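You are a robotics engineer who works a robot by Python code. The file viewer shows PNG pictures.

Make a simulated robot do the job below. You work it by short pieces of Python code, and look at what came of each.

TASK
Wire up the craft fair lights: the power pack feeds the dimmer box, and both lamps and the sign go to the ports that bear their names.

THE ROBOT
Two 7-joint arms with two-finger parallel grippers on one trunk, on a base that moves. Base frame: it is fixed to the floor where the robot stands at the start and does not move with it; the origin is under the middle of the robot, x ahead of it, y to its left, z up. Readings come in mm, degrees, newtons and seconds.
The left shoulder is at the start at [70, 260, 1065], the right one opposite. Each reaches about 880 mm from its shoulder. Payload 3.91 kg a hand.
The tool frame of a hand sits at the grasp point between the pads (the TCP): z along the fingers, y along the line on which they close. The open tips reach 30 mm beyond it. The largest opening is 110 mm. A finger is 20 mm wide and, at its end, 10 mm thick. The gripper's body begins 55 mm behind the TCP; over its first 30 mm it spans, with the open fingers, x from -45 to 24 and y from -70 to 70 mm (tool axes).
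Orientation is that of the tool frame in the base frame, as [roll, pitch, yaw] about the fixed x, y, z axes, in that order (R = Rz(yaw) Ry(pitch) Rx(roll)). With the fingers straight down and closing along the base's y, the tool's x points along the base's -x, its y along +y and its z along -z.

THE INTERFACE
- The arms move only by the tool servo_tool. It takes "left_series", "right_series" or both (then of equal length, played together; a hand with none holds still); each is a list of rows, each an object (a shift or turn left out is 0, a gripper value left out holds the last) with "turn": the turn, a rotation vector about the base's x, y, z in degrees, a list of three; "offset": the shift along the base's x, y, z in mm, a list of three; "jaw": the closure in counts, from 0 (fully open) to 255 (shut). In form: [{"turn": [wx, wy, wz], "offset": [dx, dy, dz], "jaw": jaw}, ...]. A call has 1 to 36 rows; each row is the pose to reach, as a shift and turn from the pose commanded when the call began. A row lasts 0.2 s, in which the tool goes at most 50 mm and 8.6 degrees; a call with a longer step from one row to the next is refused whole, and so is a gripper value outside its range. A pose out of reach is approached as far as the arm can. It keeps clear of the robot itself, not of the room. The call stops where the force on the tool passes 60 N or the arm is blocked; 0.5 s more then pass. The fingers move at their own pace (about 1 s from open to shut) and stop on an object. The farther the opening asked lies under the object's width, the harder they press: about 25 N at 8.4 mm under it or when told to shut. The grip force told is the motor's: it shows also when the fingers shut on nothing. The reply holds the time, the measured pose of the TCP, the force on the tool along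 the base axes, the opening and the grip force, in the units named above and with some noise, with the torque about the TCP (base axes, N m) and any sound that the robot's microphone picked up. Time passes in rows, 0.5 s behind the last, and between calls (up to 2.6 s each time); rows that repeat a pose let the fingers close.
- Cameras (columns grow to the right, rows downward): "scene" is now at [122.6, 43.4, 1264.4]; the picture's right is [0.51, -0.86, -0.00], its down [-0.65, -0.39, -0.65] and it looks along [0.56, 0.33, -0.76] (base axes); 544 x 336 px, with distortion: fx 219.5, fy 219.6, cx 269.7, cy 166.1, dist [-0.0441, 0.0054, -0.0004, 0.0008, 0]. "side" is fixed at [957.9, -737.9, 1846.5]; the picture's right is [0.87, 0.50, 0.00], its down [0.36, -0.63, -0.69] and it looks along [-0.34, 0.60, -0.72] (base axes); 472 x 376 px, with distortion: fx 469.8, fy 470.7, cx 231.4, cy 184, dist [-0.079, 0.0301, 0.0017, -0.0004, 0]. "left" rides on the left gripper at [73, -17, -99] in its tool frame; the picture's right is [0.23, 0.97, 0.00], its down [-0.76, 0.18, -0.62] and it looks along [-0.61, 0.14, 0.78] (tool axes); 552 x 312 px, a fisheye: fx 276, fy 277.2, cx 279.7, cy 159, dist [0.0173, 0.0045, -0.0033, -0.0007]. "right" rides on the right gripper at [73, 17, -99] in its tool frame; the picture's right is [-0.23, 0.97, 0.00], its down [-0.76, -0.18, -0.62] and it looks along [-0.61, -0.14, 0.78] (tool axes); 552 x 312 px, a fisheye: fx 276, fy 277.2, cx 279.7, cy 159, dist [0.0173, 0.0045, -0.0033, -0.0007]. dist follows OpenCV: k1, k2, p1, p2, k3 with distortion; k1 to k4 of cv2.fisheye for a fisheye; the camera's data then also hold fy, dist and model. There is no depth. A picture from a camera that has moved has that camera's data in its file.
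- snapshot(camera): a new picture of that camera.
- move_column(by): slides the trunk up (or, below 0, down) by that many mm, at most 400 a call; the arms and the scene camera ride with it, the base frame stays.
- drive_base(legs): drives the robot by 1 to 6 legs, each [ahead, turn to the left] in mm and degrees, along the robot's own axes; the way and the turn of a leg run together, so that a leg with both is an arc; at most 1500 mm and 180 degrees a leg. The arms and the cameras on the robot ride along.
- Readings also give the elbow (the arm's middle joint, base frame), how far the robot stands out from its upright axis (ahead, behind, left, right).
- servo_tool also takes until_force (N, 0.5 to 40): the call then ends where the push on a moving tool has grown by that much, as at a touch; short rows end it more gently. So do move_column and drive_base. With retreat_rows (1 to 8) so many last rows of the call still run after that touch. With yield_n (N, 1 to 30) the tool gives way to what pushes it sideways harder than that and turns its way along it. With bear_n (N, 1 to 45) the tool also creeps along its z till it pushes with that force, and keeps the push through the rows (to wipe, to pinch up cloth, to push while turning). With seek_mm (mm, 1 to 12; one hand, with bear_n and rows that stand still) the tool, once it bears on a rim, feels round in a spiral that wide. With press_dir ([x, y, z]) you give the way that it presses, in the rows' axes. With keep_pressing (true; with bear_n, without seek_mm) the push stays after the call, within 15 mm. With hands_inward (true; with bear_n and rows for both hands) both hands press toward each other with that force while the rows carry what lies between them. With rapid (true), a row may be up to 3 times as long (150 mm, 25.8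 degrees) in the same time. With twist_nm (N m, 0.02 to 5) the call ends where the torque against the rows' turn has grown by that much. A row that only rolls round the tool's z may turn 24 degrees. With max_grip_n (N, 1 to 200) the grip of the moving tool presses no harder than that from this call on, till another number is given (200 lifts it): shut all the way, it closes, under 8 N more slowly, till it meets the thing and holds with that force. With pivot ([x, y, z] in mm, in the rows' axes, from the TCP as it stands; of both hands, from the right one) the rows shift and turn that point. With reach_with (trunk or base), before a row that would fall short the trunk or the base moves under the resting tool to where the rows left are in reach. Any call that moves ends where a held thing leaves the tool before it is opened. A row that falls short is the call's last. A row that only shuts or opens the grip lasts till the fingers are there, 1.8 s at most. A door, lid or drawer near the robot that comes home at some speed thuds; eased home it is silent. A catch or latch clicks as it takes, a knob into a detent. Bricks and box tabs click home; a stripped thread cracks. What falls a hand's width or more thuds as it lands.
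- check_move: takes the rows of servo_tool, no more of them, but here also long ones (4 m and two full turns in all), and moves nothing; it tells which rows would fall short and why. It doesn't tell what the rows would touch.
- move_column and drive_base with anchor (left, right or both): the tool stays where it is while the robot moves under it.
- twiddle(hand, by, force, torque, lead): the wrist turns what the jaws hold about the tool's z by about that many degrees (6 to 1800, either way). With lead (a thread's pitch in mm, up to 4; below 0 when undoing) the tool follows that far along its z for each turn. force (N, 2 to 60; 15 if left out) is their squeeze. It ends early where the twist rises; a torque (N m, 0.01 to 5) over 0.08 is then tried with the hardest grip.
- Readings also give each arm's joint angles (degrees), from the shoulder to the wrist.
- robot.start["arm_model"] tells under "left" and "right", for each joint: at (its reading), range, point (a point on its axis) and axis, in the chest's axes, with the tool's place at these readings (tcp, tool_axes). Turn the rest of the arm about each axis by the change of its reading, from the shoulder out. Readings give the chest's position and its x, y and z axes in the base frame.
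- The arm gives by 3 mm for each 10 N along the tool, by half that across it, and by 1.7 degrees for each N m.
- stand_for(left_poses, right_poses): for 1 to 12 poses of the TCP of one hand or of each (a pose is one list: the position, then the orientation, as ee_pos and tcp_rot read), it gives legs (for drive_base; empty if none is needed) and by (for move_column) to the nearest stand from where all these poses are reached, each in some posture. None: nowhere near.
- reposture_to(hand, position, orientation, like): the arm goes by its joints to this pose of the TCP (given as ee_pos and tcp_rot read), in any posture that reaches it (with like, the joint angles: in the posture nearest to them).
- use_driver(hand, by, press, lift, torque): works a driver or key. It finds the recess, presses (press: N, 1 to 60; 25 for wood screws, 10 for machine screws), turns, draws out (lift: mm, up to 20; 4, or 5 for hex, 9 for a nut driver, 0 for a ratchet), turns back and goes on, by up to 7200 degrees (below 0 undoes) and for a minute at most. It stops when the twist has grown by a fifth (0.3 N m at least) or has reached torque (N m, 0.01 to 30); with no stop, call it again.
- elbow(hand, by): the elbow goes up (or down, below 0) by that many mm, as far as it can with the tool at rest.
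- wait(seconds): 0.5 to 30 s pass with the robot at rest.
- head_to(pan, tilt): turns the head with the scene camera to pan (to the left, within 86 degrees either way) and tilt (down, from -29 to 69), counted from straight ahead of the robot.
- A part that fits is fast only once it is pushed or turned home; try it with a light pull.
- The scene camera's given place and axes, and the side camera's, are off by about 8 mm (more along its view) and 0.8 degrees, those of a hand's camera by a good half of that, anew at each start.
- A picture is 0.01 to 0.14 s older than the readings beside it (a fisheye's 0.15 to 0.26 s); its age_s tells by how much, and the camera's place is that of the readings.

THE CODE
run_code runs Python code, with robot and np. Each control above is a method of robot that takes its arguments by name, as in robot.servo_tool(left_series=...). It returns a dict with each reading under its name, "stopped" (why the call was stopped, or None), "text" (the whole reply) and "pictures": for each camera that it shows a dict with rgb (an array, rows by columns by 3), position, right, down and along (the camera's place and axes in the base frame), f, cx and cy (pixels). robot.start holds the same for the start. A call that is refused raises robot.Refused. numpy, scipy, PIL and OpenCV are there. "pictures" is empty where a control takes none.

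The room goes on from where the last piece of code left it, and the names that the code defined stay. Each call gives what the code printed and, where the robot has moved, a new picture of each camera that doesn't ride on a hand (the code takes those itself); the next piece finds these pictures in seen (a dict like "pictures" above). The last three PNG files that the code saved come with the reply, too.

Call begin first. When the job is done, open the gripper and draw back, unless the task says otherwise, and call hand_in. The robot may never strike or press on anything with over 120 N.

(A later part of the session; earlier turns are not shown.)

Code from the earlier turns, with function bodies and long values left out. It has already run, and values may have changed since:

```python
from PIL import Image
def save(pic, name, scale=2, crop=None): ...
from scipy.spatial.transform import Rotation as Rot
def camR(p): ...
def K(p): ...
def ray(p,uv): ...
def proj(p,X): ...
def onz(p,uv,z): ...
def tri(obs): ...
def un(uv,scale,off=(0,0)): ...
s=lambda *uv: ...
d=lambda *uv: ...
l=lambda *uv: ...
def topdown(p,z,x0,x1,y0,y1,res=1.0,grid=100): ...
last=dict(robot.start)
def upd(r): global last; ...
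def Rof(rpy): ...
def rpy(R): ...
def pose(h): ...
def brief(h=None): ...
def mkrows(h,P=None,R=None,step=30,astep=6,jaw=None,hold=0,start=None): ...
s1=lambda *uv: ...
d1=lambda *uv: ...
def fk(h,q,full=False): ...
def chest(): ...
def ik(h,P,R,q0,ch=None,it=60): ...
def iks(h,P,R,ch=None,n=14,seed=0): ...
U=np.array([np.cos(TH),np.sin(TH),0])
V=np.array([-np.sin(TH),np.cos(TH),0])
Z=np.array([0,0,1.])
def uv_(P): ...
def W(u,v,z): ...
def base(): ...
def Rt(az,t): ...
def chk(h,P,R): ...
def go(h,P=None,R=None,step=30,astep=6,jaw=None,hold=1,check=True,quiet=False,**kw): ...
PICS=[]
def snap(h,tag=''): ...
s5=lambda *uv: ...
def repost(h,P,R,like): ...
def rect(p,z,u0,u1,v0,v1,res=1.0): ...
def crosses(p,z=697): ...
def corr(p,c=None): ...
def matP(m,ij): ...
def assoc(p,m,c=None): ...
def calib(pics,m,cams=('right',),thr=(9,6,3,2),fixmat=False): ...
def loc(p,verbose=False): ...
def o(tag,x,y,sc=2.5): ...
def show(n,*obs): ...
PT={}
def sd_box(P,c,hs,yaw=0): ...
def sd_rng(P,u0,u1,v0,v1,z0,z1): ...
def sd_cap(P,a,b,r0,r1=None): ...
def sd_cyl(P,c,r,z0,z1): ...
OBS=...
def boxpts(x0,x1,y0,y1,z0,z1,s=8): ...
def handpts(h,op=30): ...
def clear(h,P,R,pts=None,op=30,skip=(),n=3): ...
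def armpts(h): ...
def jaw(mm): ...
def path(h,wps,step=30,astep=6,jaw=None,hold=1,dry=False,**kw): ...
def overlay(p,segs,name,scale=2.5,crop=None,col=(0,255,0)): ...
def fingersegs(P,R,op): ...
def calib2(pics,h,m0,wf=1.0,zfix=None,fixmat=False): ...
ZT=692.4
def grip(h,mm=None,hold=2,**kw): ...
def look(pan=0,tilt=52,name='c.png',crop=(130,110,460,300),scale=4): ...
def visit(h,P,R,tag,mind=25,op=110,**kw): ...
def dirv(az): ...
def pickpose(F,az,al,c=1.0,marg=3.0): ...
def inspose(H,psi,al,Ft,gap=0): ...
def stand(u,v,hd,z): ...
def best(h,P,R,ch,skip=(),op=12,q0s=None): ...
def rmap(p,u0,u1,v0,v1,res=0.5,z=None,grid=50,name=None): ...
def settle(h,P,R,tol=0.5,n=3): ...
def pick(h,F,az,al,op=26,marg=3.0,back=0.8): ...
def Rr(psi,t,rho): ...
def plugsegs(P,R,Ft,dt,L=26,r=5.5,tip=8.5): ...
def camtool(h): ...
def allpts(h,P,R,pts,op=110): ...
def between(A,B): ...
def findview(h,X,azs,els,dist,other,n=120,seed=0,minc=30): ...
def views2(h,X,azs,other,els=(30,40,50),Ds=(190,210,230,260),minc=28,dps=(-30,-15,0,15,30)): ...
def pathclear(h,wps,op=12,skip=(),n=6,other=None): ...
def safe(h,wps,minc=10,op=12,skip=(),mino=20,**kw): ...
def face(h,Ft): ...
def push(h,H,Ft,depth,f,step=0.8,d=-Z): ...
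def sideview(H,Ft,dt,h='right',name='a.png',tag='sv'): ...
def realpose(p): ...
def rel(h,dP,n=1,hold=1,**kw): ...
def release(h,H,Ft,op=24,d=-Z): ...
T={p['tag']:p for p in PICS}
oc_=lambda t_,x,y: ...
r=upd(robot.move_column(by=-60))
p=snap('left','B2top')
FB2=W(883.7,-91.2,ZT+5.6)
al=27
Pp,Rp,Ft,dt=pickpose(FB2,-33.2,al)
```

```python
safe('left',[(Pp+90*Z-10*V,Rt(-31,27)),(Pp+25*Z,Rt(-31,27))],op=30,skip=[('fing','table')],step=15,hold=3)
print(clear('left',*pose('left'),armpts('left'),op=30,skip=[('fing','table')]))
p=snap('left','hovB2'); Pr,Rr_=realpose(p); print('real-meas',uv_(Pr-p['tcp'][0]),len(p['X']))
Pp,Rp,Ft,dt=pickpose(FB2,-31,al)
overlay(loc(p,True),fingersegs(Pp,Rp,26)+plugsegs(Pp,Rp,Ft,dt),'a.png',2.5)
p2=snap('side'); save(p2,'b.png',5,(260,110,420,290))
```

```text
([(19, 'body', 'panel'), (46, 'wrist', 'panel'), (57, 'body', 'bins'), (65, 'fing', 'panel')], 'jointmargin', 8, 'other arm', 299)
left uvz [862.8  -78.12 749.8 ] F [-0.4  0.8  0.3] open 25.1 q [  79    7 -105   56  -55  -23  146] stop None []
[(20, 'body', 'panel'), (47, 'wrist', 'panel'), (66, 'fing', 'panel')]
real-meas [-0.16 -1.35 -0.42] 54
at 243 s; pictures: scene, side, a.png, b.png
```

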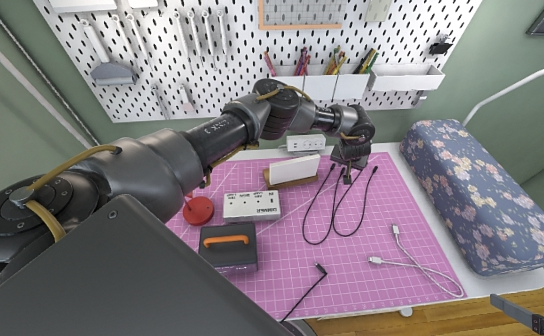

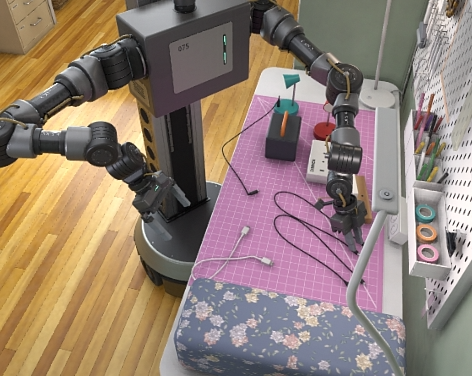

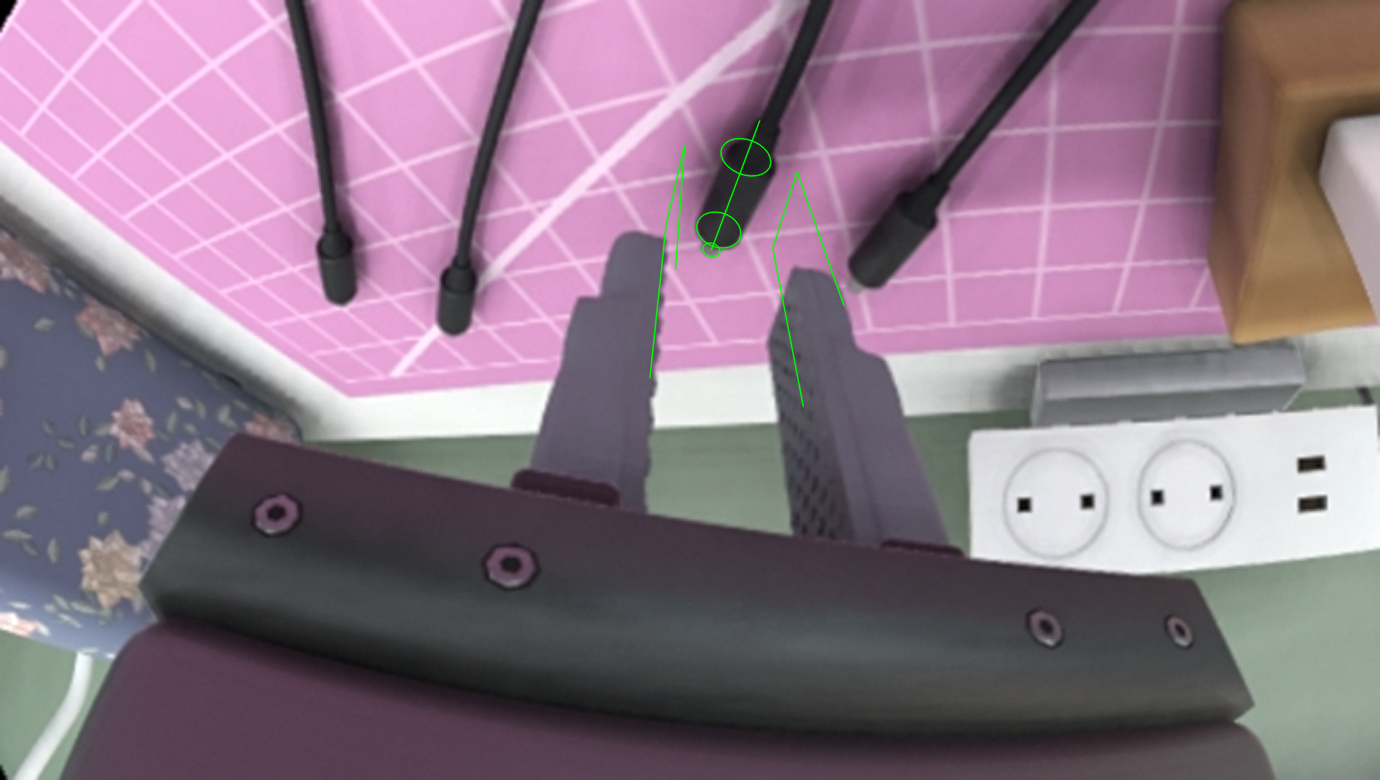

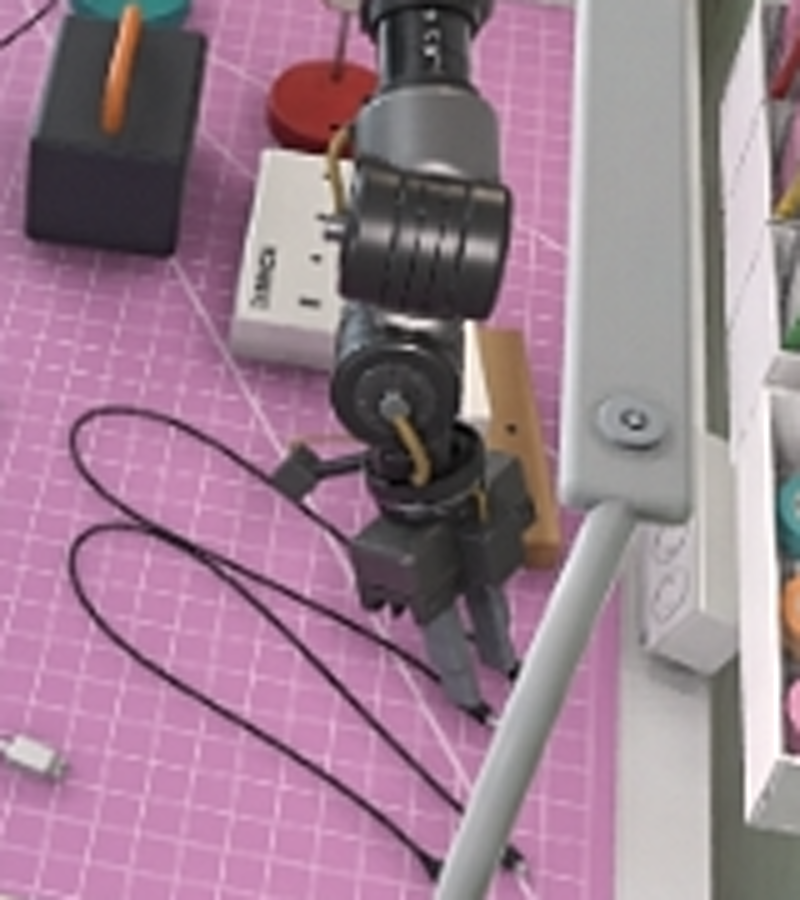

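```python
dO=Pr-p['tcp'][0]; dO[2]=0
Ft,dt=pick('left',FB2-dO,-32,al); print(Ft,dt)
p=snap('left','gripB'); Pr,Rr_=realpose(p); print('real-meas',uv_(Pr-p['tcp'][0]),'Ft by camera',Rr_.T@(FB2-Pr))
Ft[1]=0; dt[1]=0
overlay(corr(p),plugsegs(*p['tcp'],Ft,dt),'a.png',6,(200,50,380,200))
safe('left',[(pose('left')[0]+60*Z-20*U-10*V,None),(W(780,-60,880),Rr(-42,30,0))],step=15,hold=2,skip=[('fing','table')])
p=snap('left','gripB2'); overlay(corr(p),plugsegs(*p['tcp'],Ft,dt),'b.png',6,(200,50,380,200))
```

```text
left uvz [863.06 -75.7  731.4 ] F [-0.4 -0.4 -0.2] open 25.1 q [  77    7 -106   55  -53  -23  143] stop None []
settled 2 [-1.43 -0.51  0.73] [-0.  0. -0.]
left uvz [861.24 -76.64 723.5 ] F [0.  0.  1.2] open 25.1 q [  76    7 -106   54  -52  -23  143] stop stopped in row 10 (left hand): the force on the tool changed by as much as was asked; the commanded pose now lies on the row's line, as far along as the tool got []
touch at corner height -0.17010072304651658
left uvz [861.6  -74.98 725.2 ] F [-0.3 -0.6  0.4] open 24.9 q [  76    7 -106   54  -52  -23  143] stop None []
err [-0.61  1.34  0.9 ]
left open 10.8 gf 25.2 F [0.3 0.2 0.3] stop None
[-11.01  -0.9   36.7 ] [-0.89  0.    0.45]
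real-meas [ 0.22 -0.12 -0.83] Ft by camera [-11.62  -2.12  36.13]
([(18, 'body', 'panel'), (40, 'wrist', 'panel'), (59, 'body', 'signbase'), (75, 'fing', 'panel')], 'jointmargin', -1, 'other arm', 299)
left uvz [780.64 -61.56 878.4 ] F [-1.1  0.8  0. ] open 10.8 q [ 89  14 -96  90 -74 -30 161] stop None []
at 253 s; pictures: scene, side, a.png, b.png
```

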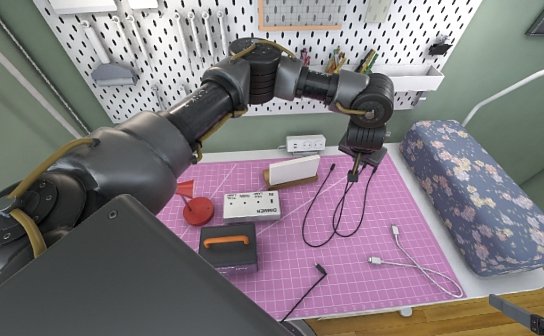

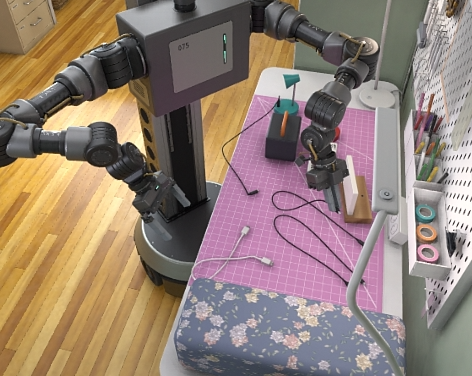

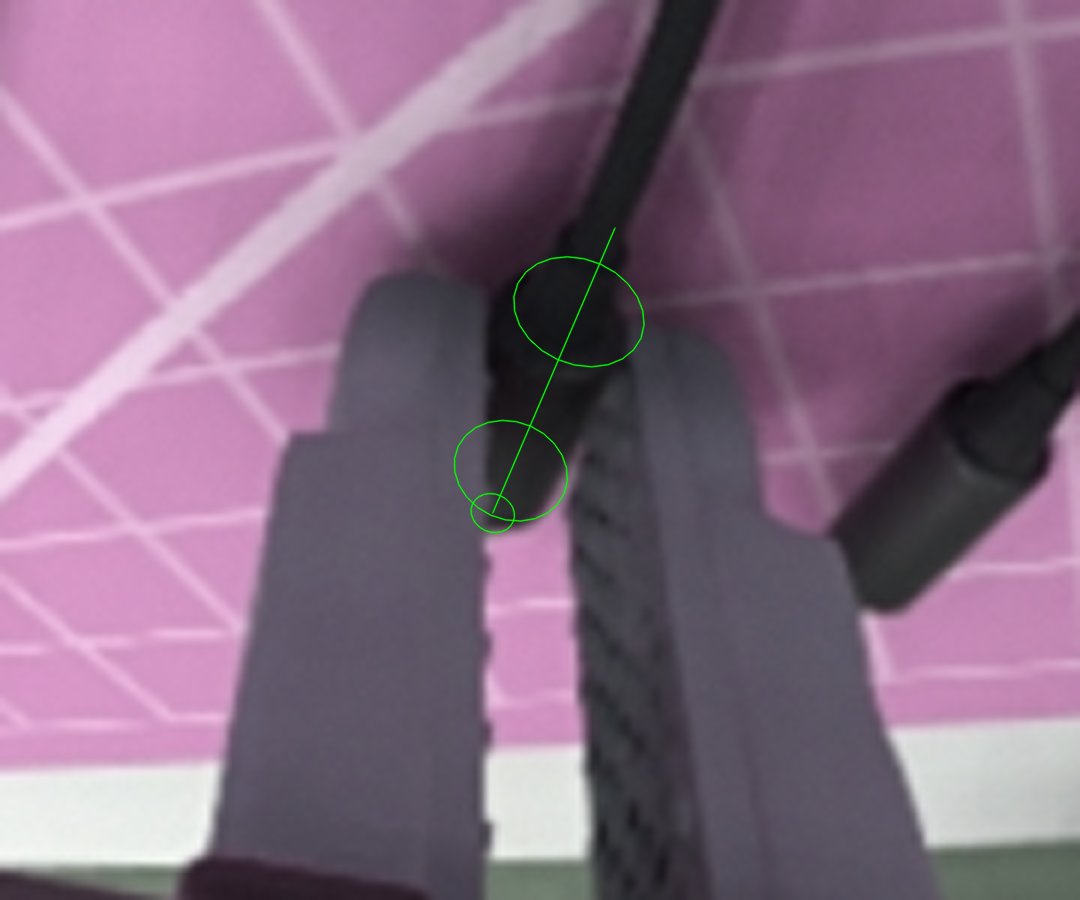

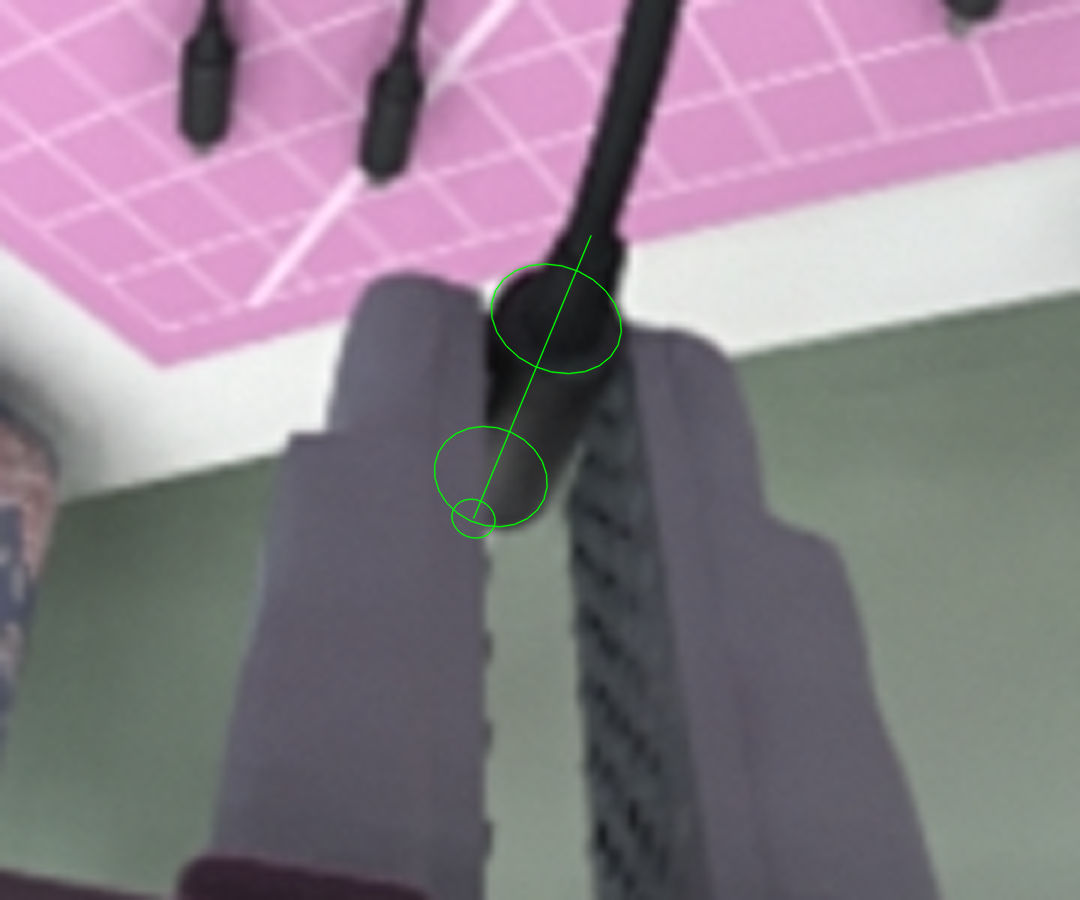

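```python
MOUNT={}
for h in('left','right'):
    ps=[p for p in PICS if p['cam']==h]
    c=np.array([p['tcp'][1].T@(p['position']-p['tcp'][0]) for p in ps]); Rs=Rot.from_matrix([p['tcp'][1].T@camR(p).T for p in ps])
    Rm=Rs.mean(); MOUNT[h]=(np.median(c,0),Rm.as_matrix()); print(h,np.median(c,0),c.std(0),(Rs*Rm.inv()).as_rotvec(degrees=True).std(0)); print((c-np.median(c,0))[-6:])
def tcp_of(p):
    c,Rm=MOUNT[p['cam']]; R=camR(p).T@Rm.T; return p['position']-R@c,R
for p in PICS:
    if p['cam'] in MOUNT: p['tcp_read']=p['tcp']; p['tcp']=tcp_of(p)
def snap(h,tag=''):
    p=robot.snapshot(camera=h)['pictures'][h]; p['tag']=tag; p['cam']=h
    if h in MOUNT: p['tcp_read']=pose(h); p['tcp']=tcp_of(p); p['opening']=last[h+'_opening']
    PICS.append(p); T[tag]=p; return p
T={p['tag']:p for p in PICS}
p=T['gripB']; Pr,Rr_=realpose(p); print('Ft by camera',Rr_.T@(FB2-Pr),Rr_.T@dirv(-32))
overlay(corr(T['gripB2']),plugsegs(*T['gripB2']['tcp'],Ft,dt),'b.png',6,(200,50,380,200))
overlay(corr(T['rolledA']),plugsegs(*T['rolledA']['tcp'],[-7.23,0,38.83],[-.766,0,.643]),'a.png',6,(200,50,380,200))
```

```text
left [ 73.09 -17.38 -99.67] [0.91 0.73 0.87] [0.1  0.09 0.06]
[[-0.26  0.06 -0.17]
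 [-0.53  1.23 -0.52]
 [ 0.12 -0.62 -0.28]
 [-0.54  1.74 -0.62]
 [ 0.   -0.18  0.03]
 [ 0.88  1.23 -0.42]]
right [ 72.89  17.44 -98.61] [1.02 0.84 0.79] [0.12 0.06 0.06]
[[-1.11 -0.15  0.73]
 [ 1.18  0.4   0.79]
 [-0.29  0.68  1.02]
 [ 0.1  -0.48  0.16]
 [ 1.7   0.44  0.22]
 [-0.52  0.81  0.  ]]
Ft by camera [-11.63  -1.45  36.03] [-0.89  0.    0.46]
at 253 s; pictures: b.png, a.png
```

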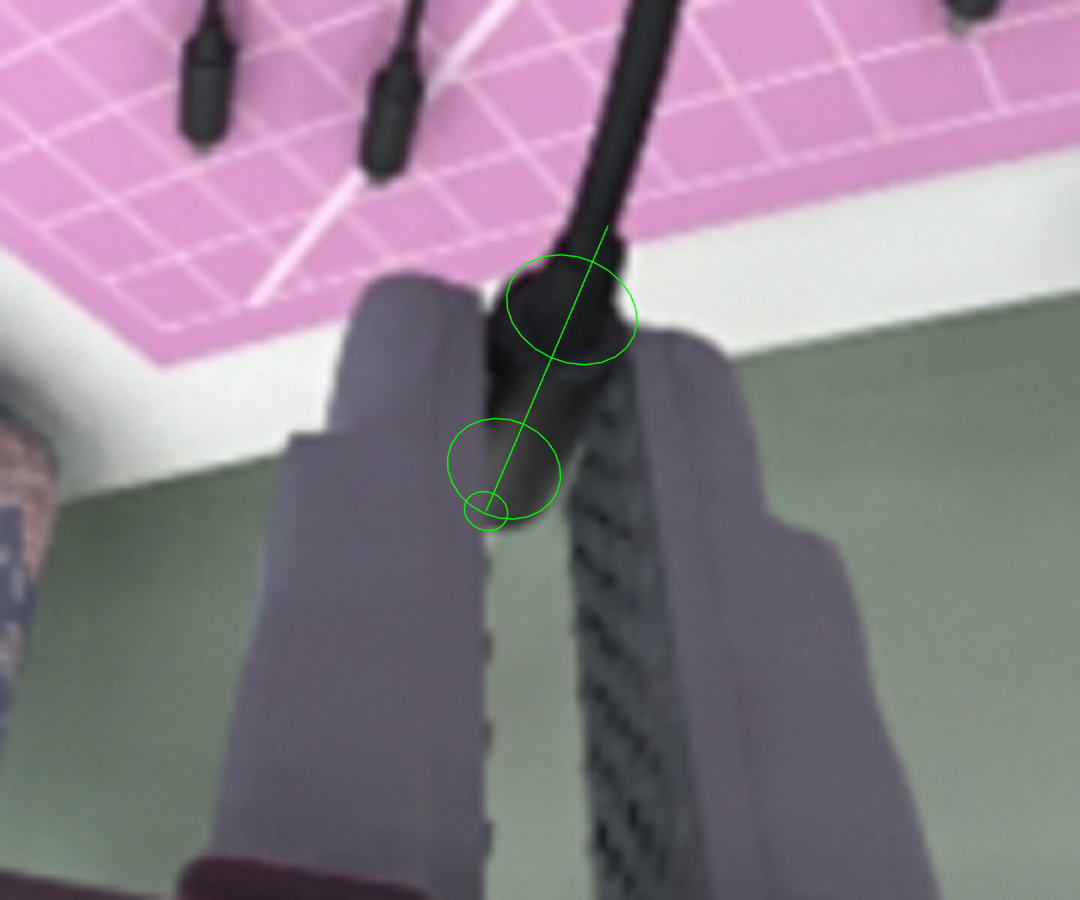

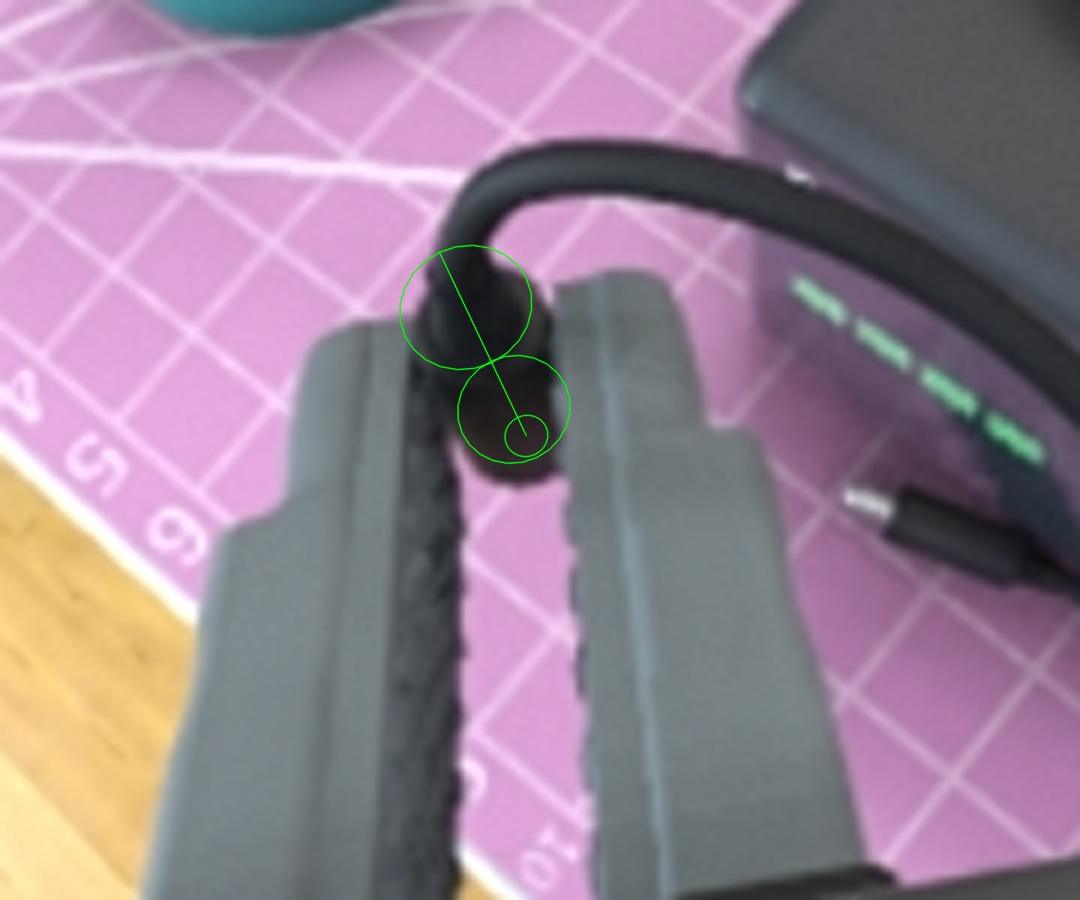

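```python
for t_ in('hovT','rim','p12'):
    Pr,Rr_=realpose(T[t_]); print(t_,len(T[t_]['X']),'hole in tool',Rr_.T@(PT['teal']-Pr), 'no loc',T[t_]['tcp'][1].T@(PT['teal']-T[t_]['tcp'][0]))
a=overlay(corr(T['gripA2']),plugsegs(*T['gripA2']['tcp'],[-8.3,1.1,37.3],[-.766,0,.643]),None,10,(250,80,320,150))
b=overlay(corr(T['gripB2']),plugsegs(*T['gripB2']['tcp'],[-11.63,-1.0,36.03],[-.891,0,.454]),None,10,(255,80,325,150))
Image.fromarray(np.hstack([a,b])).save('a.png')
```

```text
hovT 32 hole in tool [-20.62  -0.87  48.53] no loc [-19.17   0.21  49.32]
rim 31 hole in tool [-14.05  -0.23  41.49] no loc [-12.78  -0.51  42.92]
p12 32 hole in tool [-8.93 -0.86 38.4 ] no loc [-8.69  0.1  39.38]
at 253 s; pictures: a.png
```

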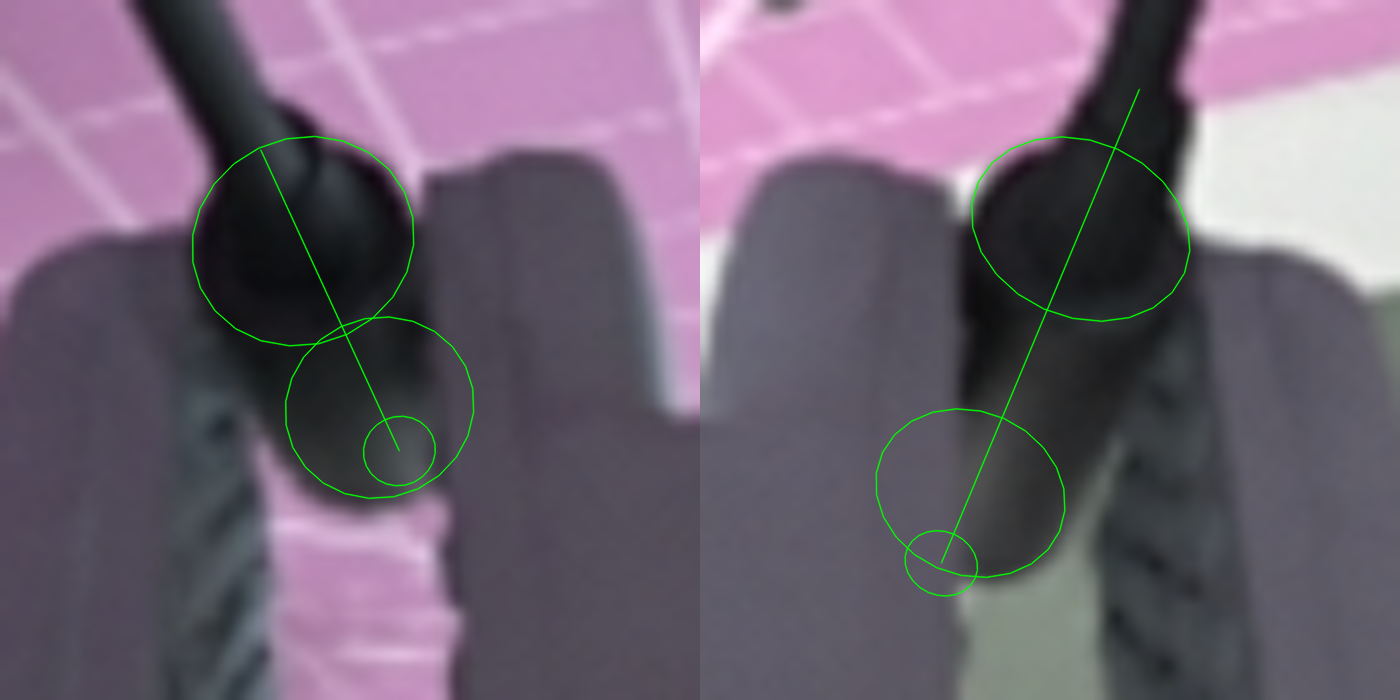

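```python
Ft=np.array([-11.9,-1.0,35.8]); dt=np.array([-.891,0,.454]); al=27
safe('left',[(W(760,-30,920),Rr(-60,42,80))],step=20,astep=5)
p2=snap('side'); save(p2,'a.png',4,(220,60,420,290))
safe('left',[(W(760,30,930),Rr(-90,60,180))],step=20,astep=5,hold=3)
p=snap('left','rolledB'); overlay(corr(p),plugsegs(*p['tcp'],Ft,dt),'b.png',2.5)
p2=snap('side'); save(p2,'c.png',4,(220,60,420,290))
```

```text
([(83, 'elbow', 'bins'), (100, 'fing', 'panel'), (103, 'upper', 'bins'), (110, 'elbow', 'biglamp')], 'jointmargin', 12, 'other arm', 295)
left uvz [760.93 -29.73 919.8 ] F [ 0.  -0.7  0.5] open 10.4 q [ 100   24 -109  113  -54  -35   71] stop None []
([(84, 'body', 'panel'), (86, 'elbow', 'pegboard'), (103, 'cam', 'bins'), (104, 'elbow', 'bins')], 'jointmargin', 21, 'other arm', 334)
left uvz [758.5   30.72 929.9 ] F [-0.7  0.3  0.5] open 10.4 q [  95   50 -118  121   -6  -21  -89] stop None []
at 263 s; pictures: scene, side, a.png, b.png, c.png
```

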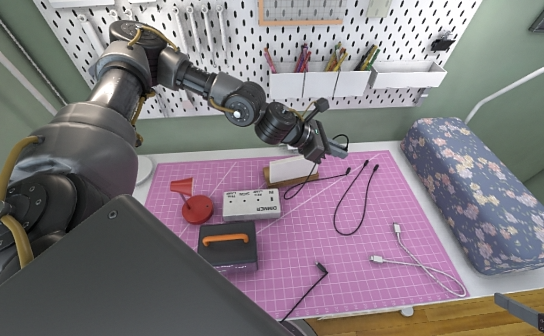

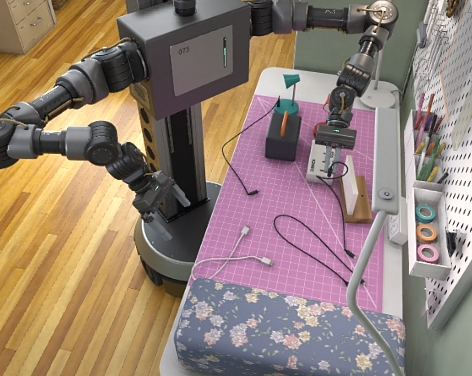

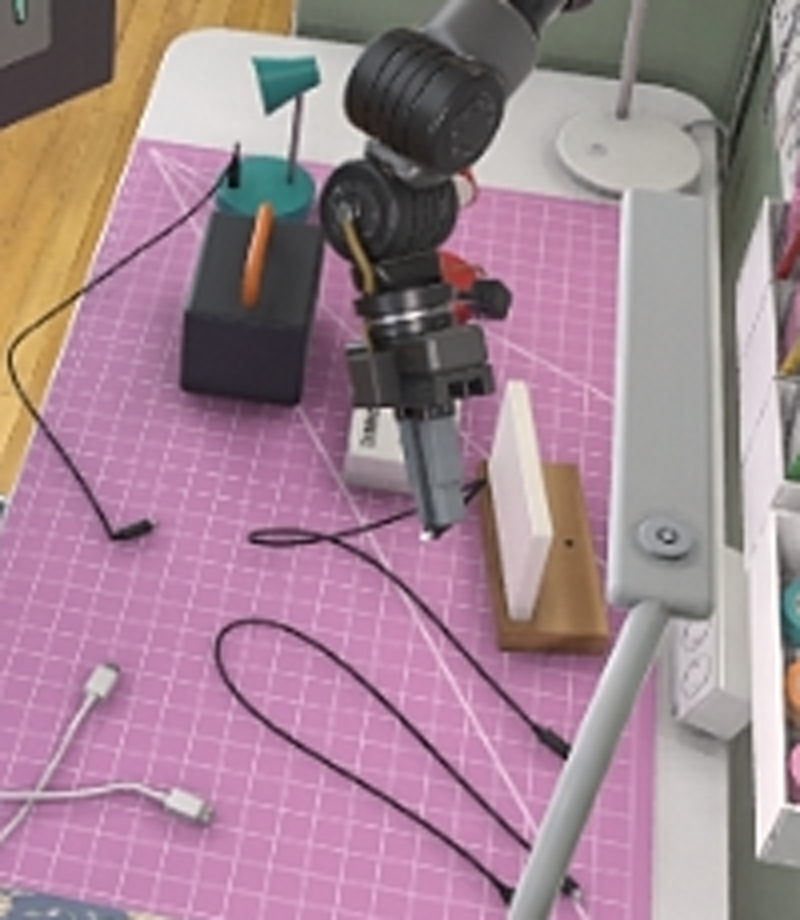

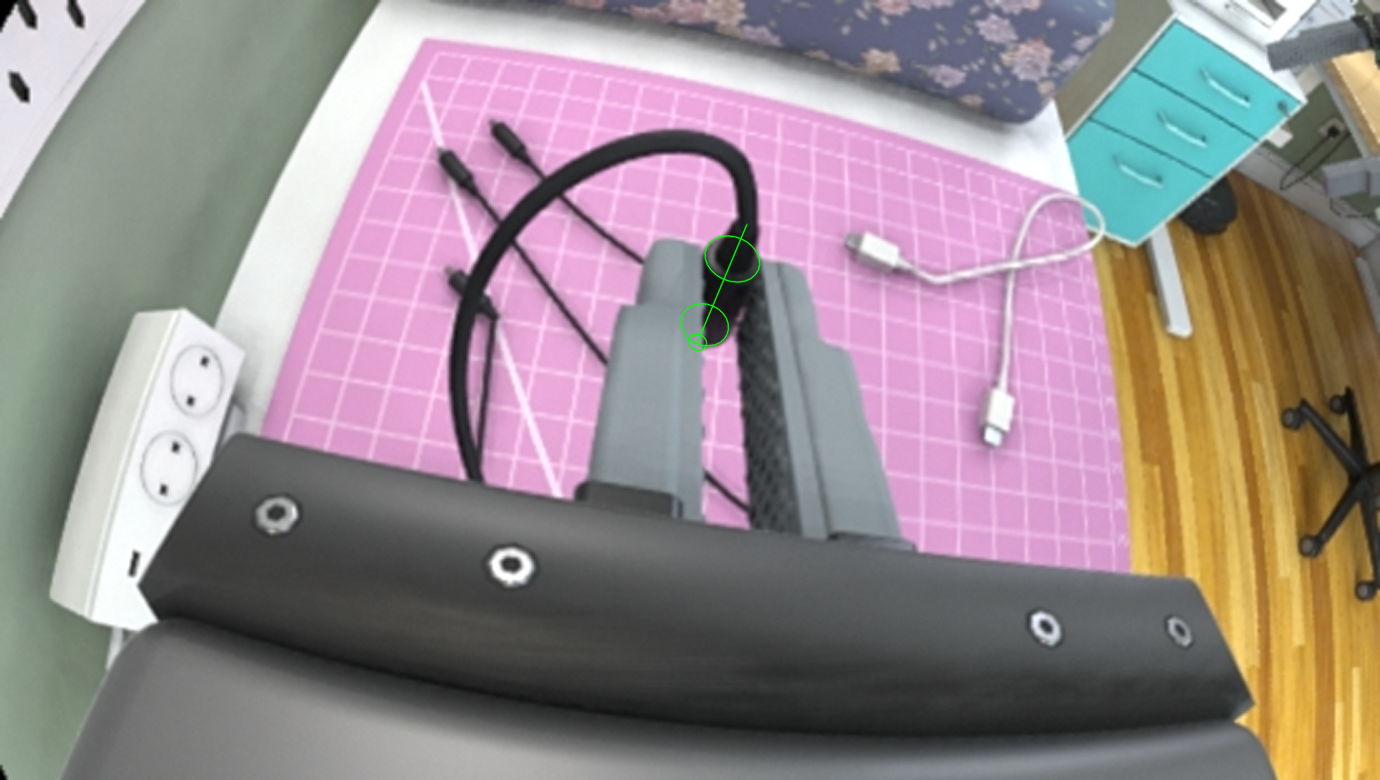

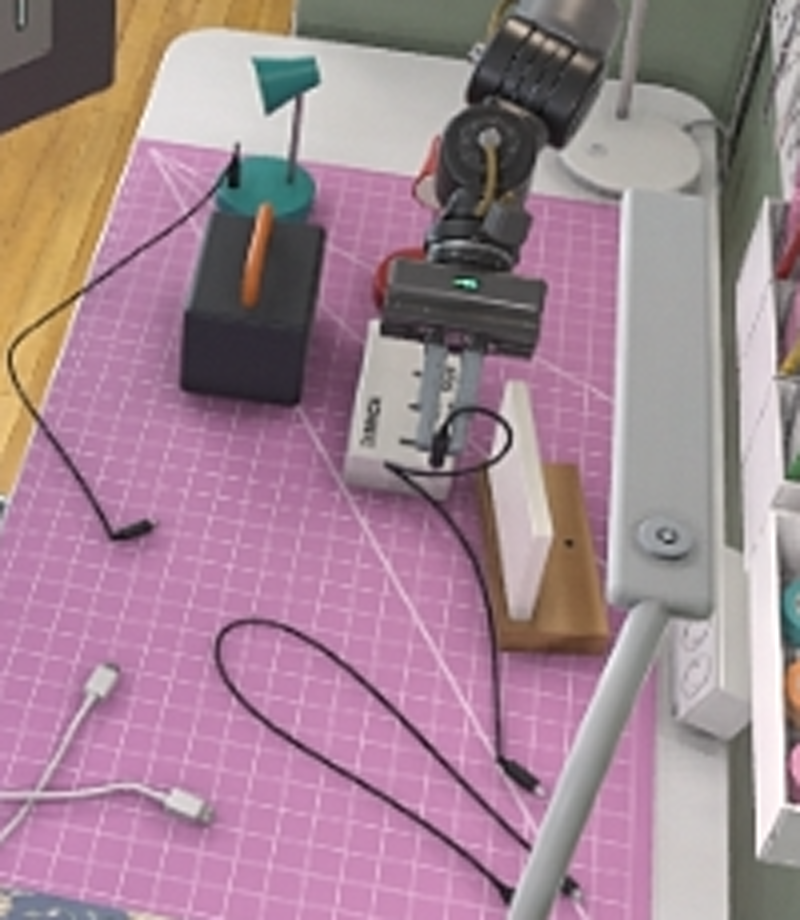

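```python
R=Rr(-88,63,180)
safe('left',[(W(770,-130,930),R),(W(855,-130,885),R)],minc=18,step=15,hold=3)
print(clear('left',*pose('left'),armpts('left'),op=12))
p=snap('left','B3'); save(p,'a.png',2.5); p2=snap('side'); save(p2,'b.png',4,(220,60,420,310)); p1=look(name='c.png',crop=(180,80,480,280),scale=4)
```

```text
([(21, 'body', 'bins'), (33, 'j5', 'bins'), (40, 'fore', 'bins'), (83, 'elbow', 'pegboard')], 'jointmargin', 26, 'other arm', 311)
left uvz [ 854.28 -130.55  885.8 ] F [-0.2  0.7 -0.8] open 10.4 q [  85   27 -113   77   -2   -2  -88] stop None []
[(20, 'body', 'bins'), (37, 'j5', 'bins'), (42, 'cam', 'bins')]
at 268 s; pictures: scene, side, a.png, b.png, c.png
```

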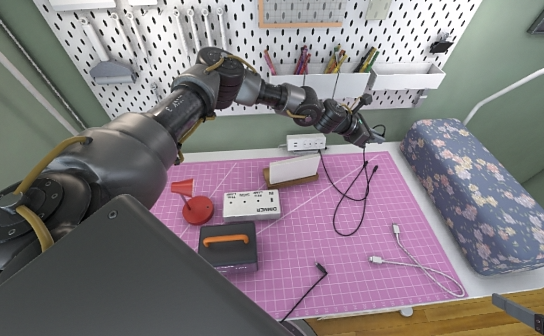

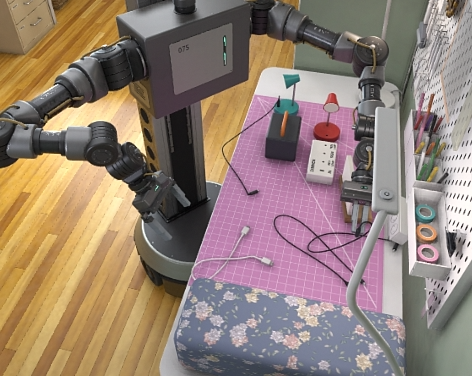

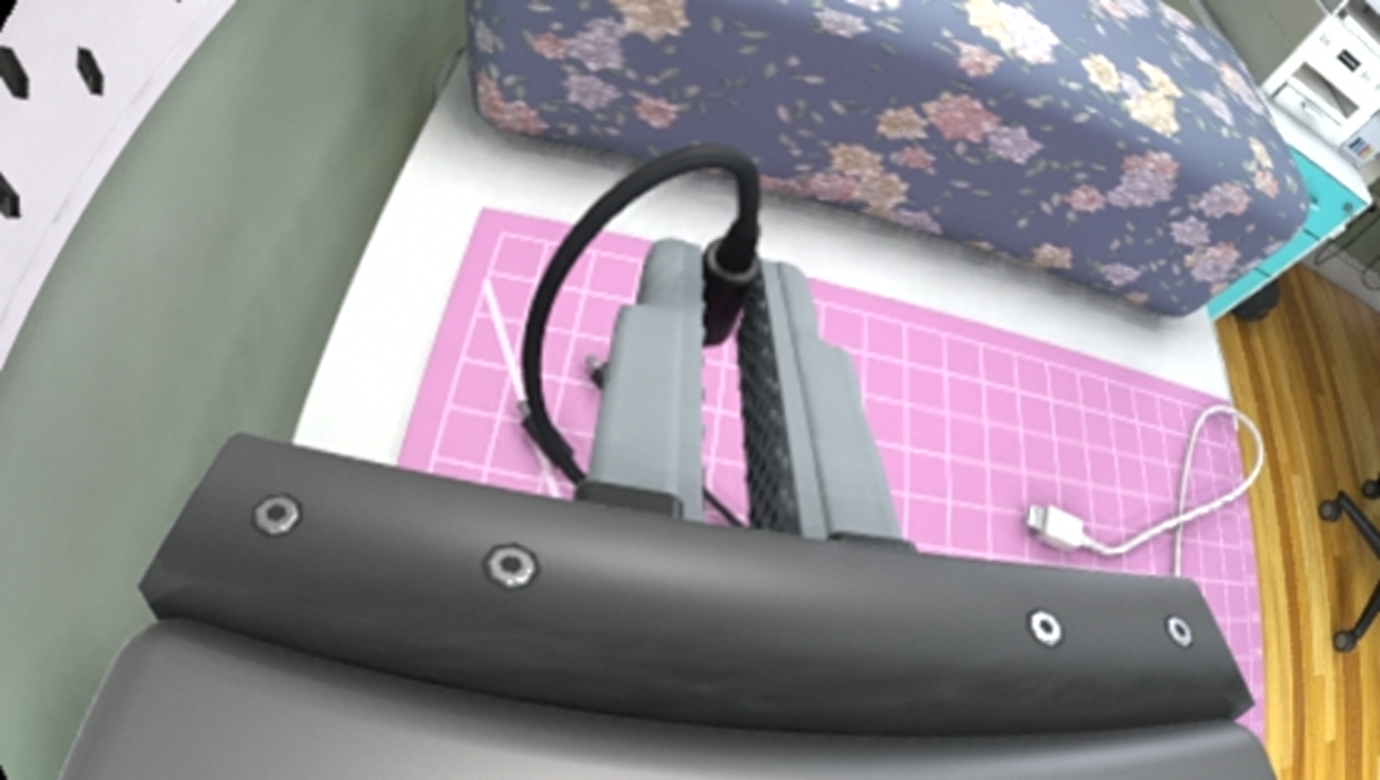

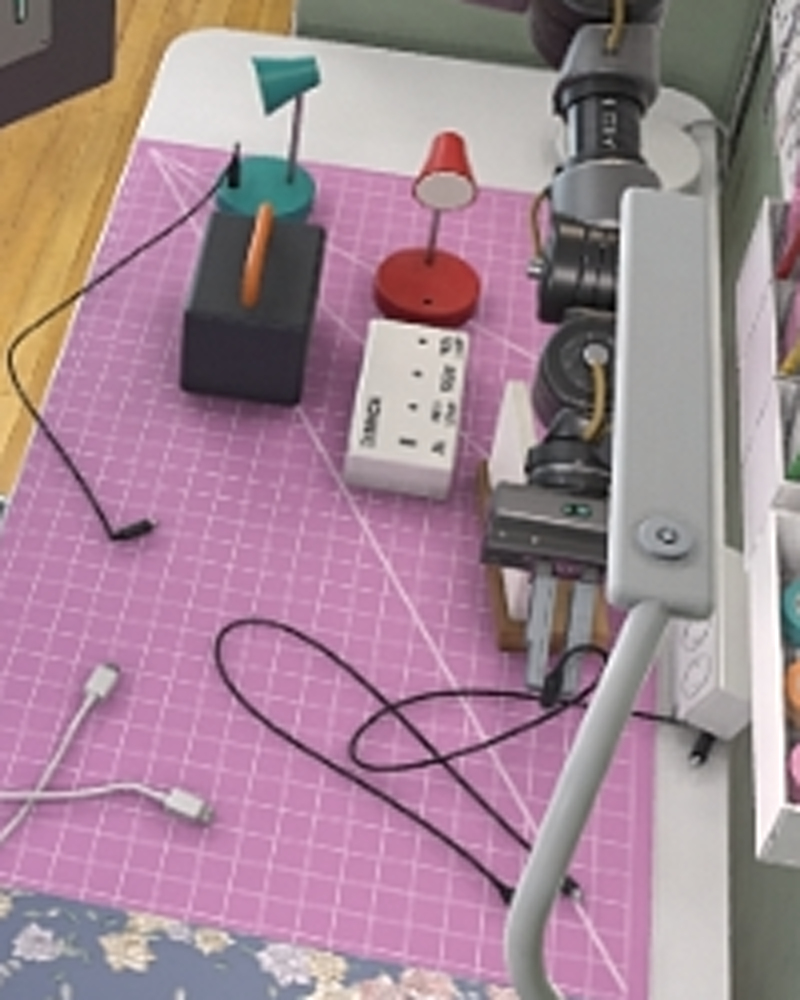

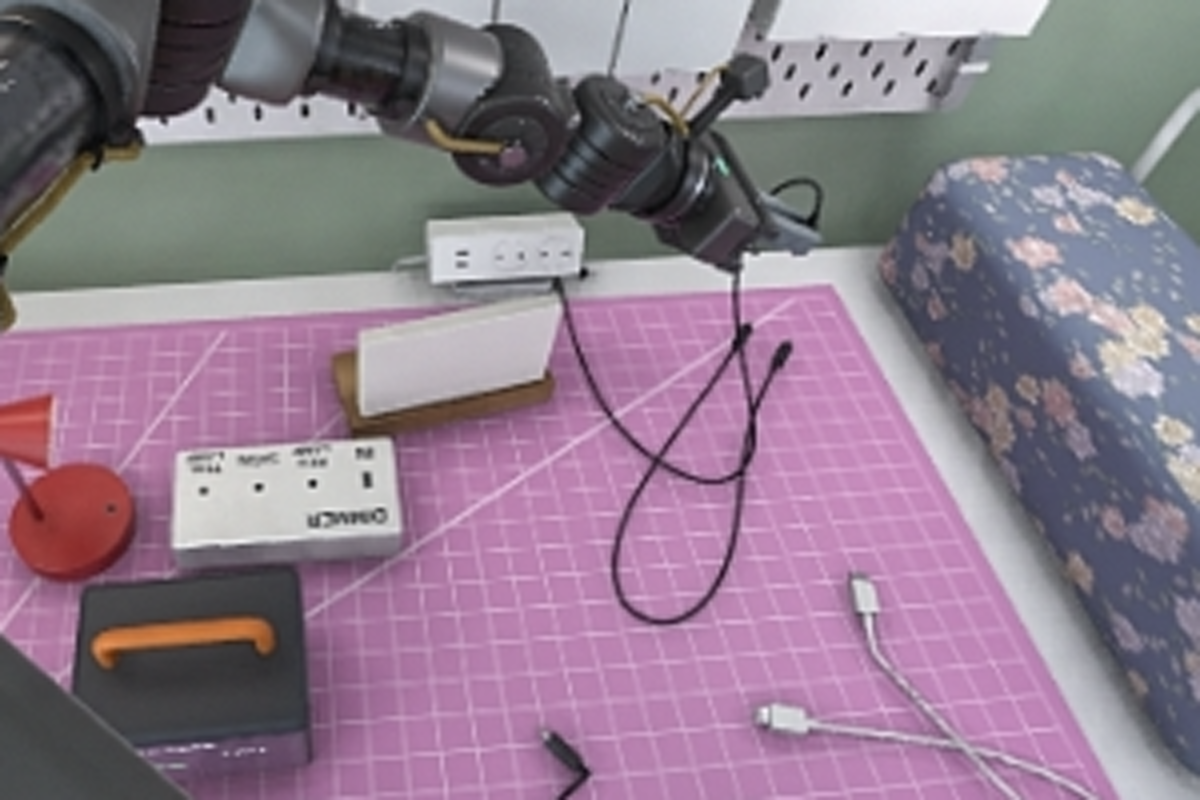

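```python
safe('left',[(W(857,0,868),Rr(-90,63,180)),(W(868,130,862),Rr(-96,63,180))],minc=15,step=12,hold=3)
print(clear('left',*pose('left'),armpts('left'),op=12))
p=snap('left','B4'); save(p,'a.png',2.5); p2=snap('side'); save(p2,'b.png',4,(220,60,420,310)); p1=look(name='c.png',crop=(180,80,480,280),scale=4)
```

```text
([(12, 'body', 'bins'), (22, 'cam', 'bins'), (22, 'fing', 'panel'), (23, 'j5', 'bins')], 'jointmargin', 43, 'other arm', 393)
Traceback (most recent call last):
  File "code66", line 2, in <module>
    safe('left',[(W(857,0,868),Rr(-90,63,180)),(W(868,130,862),Rr(-96,63,180))],minc=15,step=12,hold=3)
    ~~~~^^^^^^^^^^^^^^^^^^^^^^^^^^^^^^^^^^^^^^^^^^^^^^^^^^^^^^^^^^^^^^^^^^^^^^^^^^^^^^^^^^^^^^^^^^^^^^^
  File "code46", line 19, in safe
    if c[0][0][0]<minc or c[4]<mino: raise Exception('too near')
                                     ^^^^^^^^^^^^^^^^^^^^^^^^^^^
Exception: too near
at 268 s; pictures: none, as the robot has not moved
```

```python
PSI=-110
Pi,Ri=inspose(PT['sign'],PSI,al,Ft,gap=25); print(uv_(Pi))
wp=[(W(848,-20,868),Rr(-89,63,180)),(W(853,160,860),Rr(-92,63,180)),(W(872,190,850),Rr(-103,63,180)),(W(893,185,800),Ri),(Pi,Ri),(Pi-25*Z,Ri)]
for i in range(1,7): print(pathclear('left',wp[:i],skip=[('fing','signbase'),('fing','table')]) if i in(2,4,5,6) else '')
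for P_,R_ in wp: print(clear('left',P_,R_,ik('left',P_,R_,last['left_joint angles'])[3],op=12,skip=[('fing','signbase')],n=4))
```

```text
[889.62 151.2  771.88]

([(19, 'fing', 'panel'), (22, 'body', 'bins'), (27, 'body', 'panel'), (35, 'j5', 'bins')], 'jointmargin', 37, 'other arm', 390)

([(12, 'j5', 'pegboard'), (17, 'fing', 'panel'), (19, 'wrist', 'pegboard'), (21, 'cam', 'bins')], 'jointmargin', 37, 'other arm', 390)
([(12, 'j5', 'pegboard'), (17, 'body', 'panel'), (17, 'fing', 'panel'), (19, 'wrist', 'pegboard')], 'jointmargin', 37, 'other arm', 390)
([(12, 'j5', 'pegboard'), (16, 'body', 'signbase'), (17, 'body', 'panel'), (17, 'fing', 'panel')], 'jointmargin', 37, 'other arm', 390)
[(34, 'body', 'bins'), (34, 'body', 'panel'), (39, 'j5', 'bins'), (46, 'fore', 'bins')]
[(19, 'fing', 'panel'), (39, 'body', 'panel'), (43, 'cam', 'bins'), (44, 'body', 'bins')]
[(24, 'fing', 'panel'), (30, 'cam', 'bins'), (50, 'j5', 'pegboard'), (55, 'body', 'bins')]
[(12, 'j5', 'pegboard'), (19, 'wrist', 'pegboard'), (24, 'cam', 'bins'), (29, 'j5', 'wall')]
[(16, 'j5', 'pegboard'), (17, 'body', 'panel'), (22, 'wrist', 'pegboard'), (27, 'fing', 'panel')]
[(16, 'body', 'signbase'), (17, 'body', 'panel'), (19, 'j5', 'pegboard'), (26, 'wrist', 'pegboard')]
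at 268 s; pictures: none, as the robot has not moved
```

```python
PSI=-107.5
Pi,Ri=inspose(PT['sign'],PSI,al,Ft,gap=28)
wp=[(W(848,-20,868),Rr(-89,63,180)),(W(853,160,862),Rr(-92,63,180)),(W(872,190,850),Rr(-102,63,180)),(W(892,185,800),Ri),(Pi,Ri)]
safe('left',wp[:2],minc=15,step=10,hold=3)
print(clear('left',*pose('left'),armpts('left'),op=12))
p=snap('left','B4'); save(p,'a.png',2.5); p2=snap('side'); save(p2,'b.png',4,(220,60,420,310)); p1=look(name='c.png',crop=(180,80,480,280),scale=4)
```

```text
([(21, 'fing', 'panel'), (22, 'body', 'bins'), (29, 'body', 'panel'), (35, 'j5', 'bins')], 'jointmargin', 36, 'other arm', 390)
left uvz [853.91 159.61 863.3 ] F [ 0.4 -0.5 -0.8] open 10.8 q [  87   68 -124  108    6    7 -107] stop None []
[(22, 'fing', 'panel'), (41, 'body', 'panel'), (42, 'body', 'bins')]
at 275 s; pictures: scene, side, a.png, b.png, c.png
```

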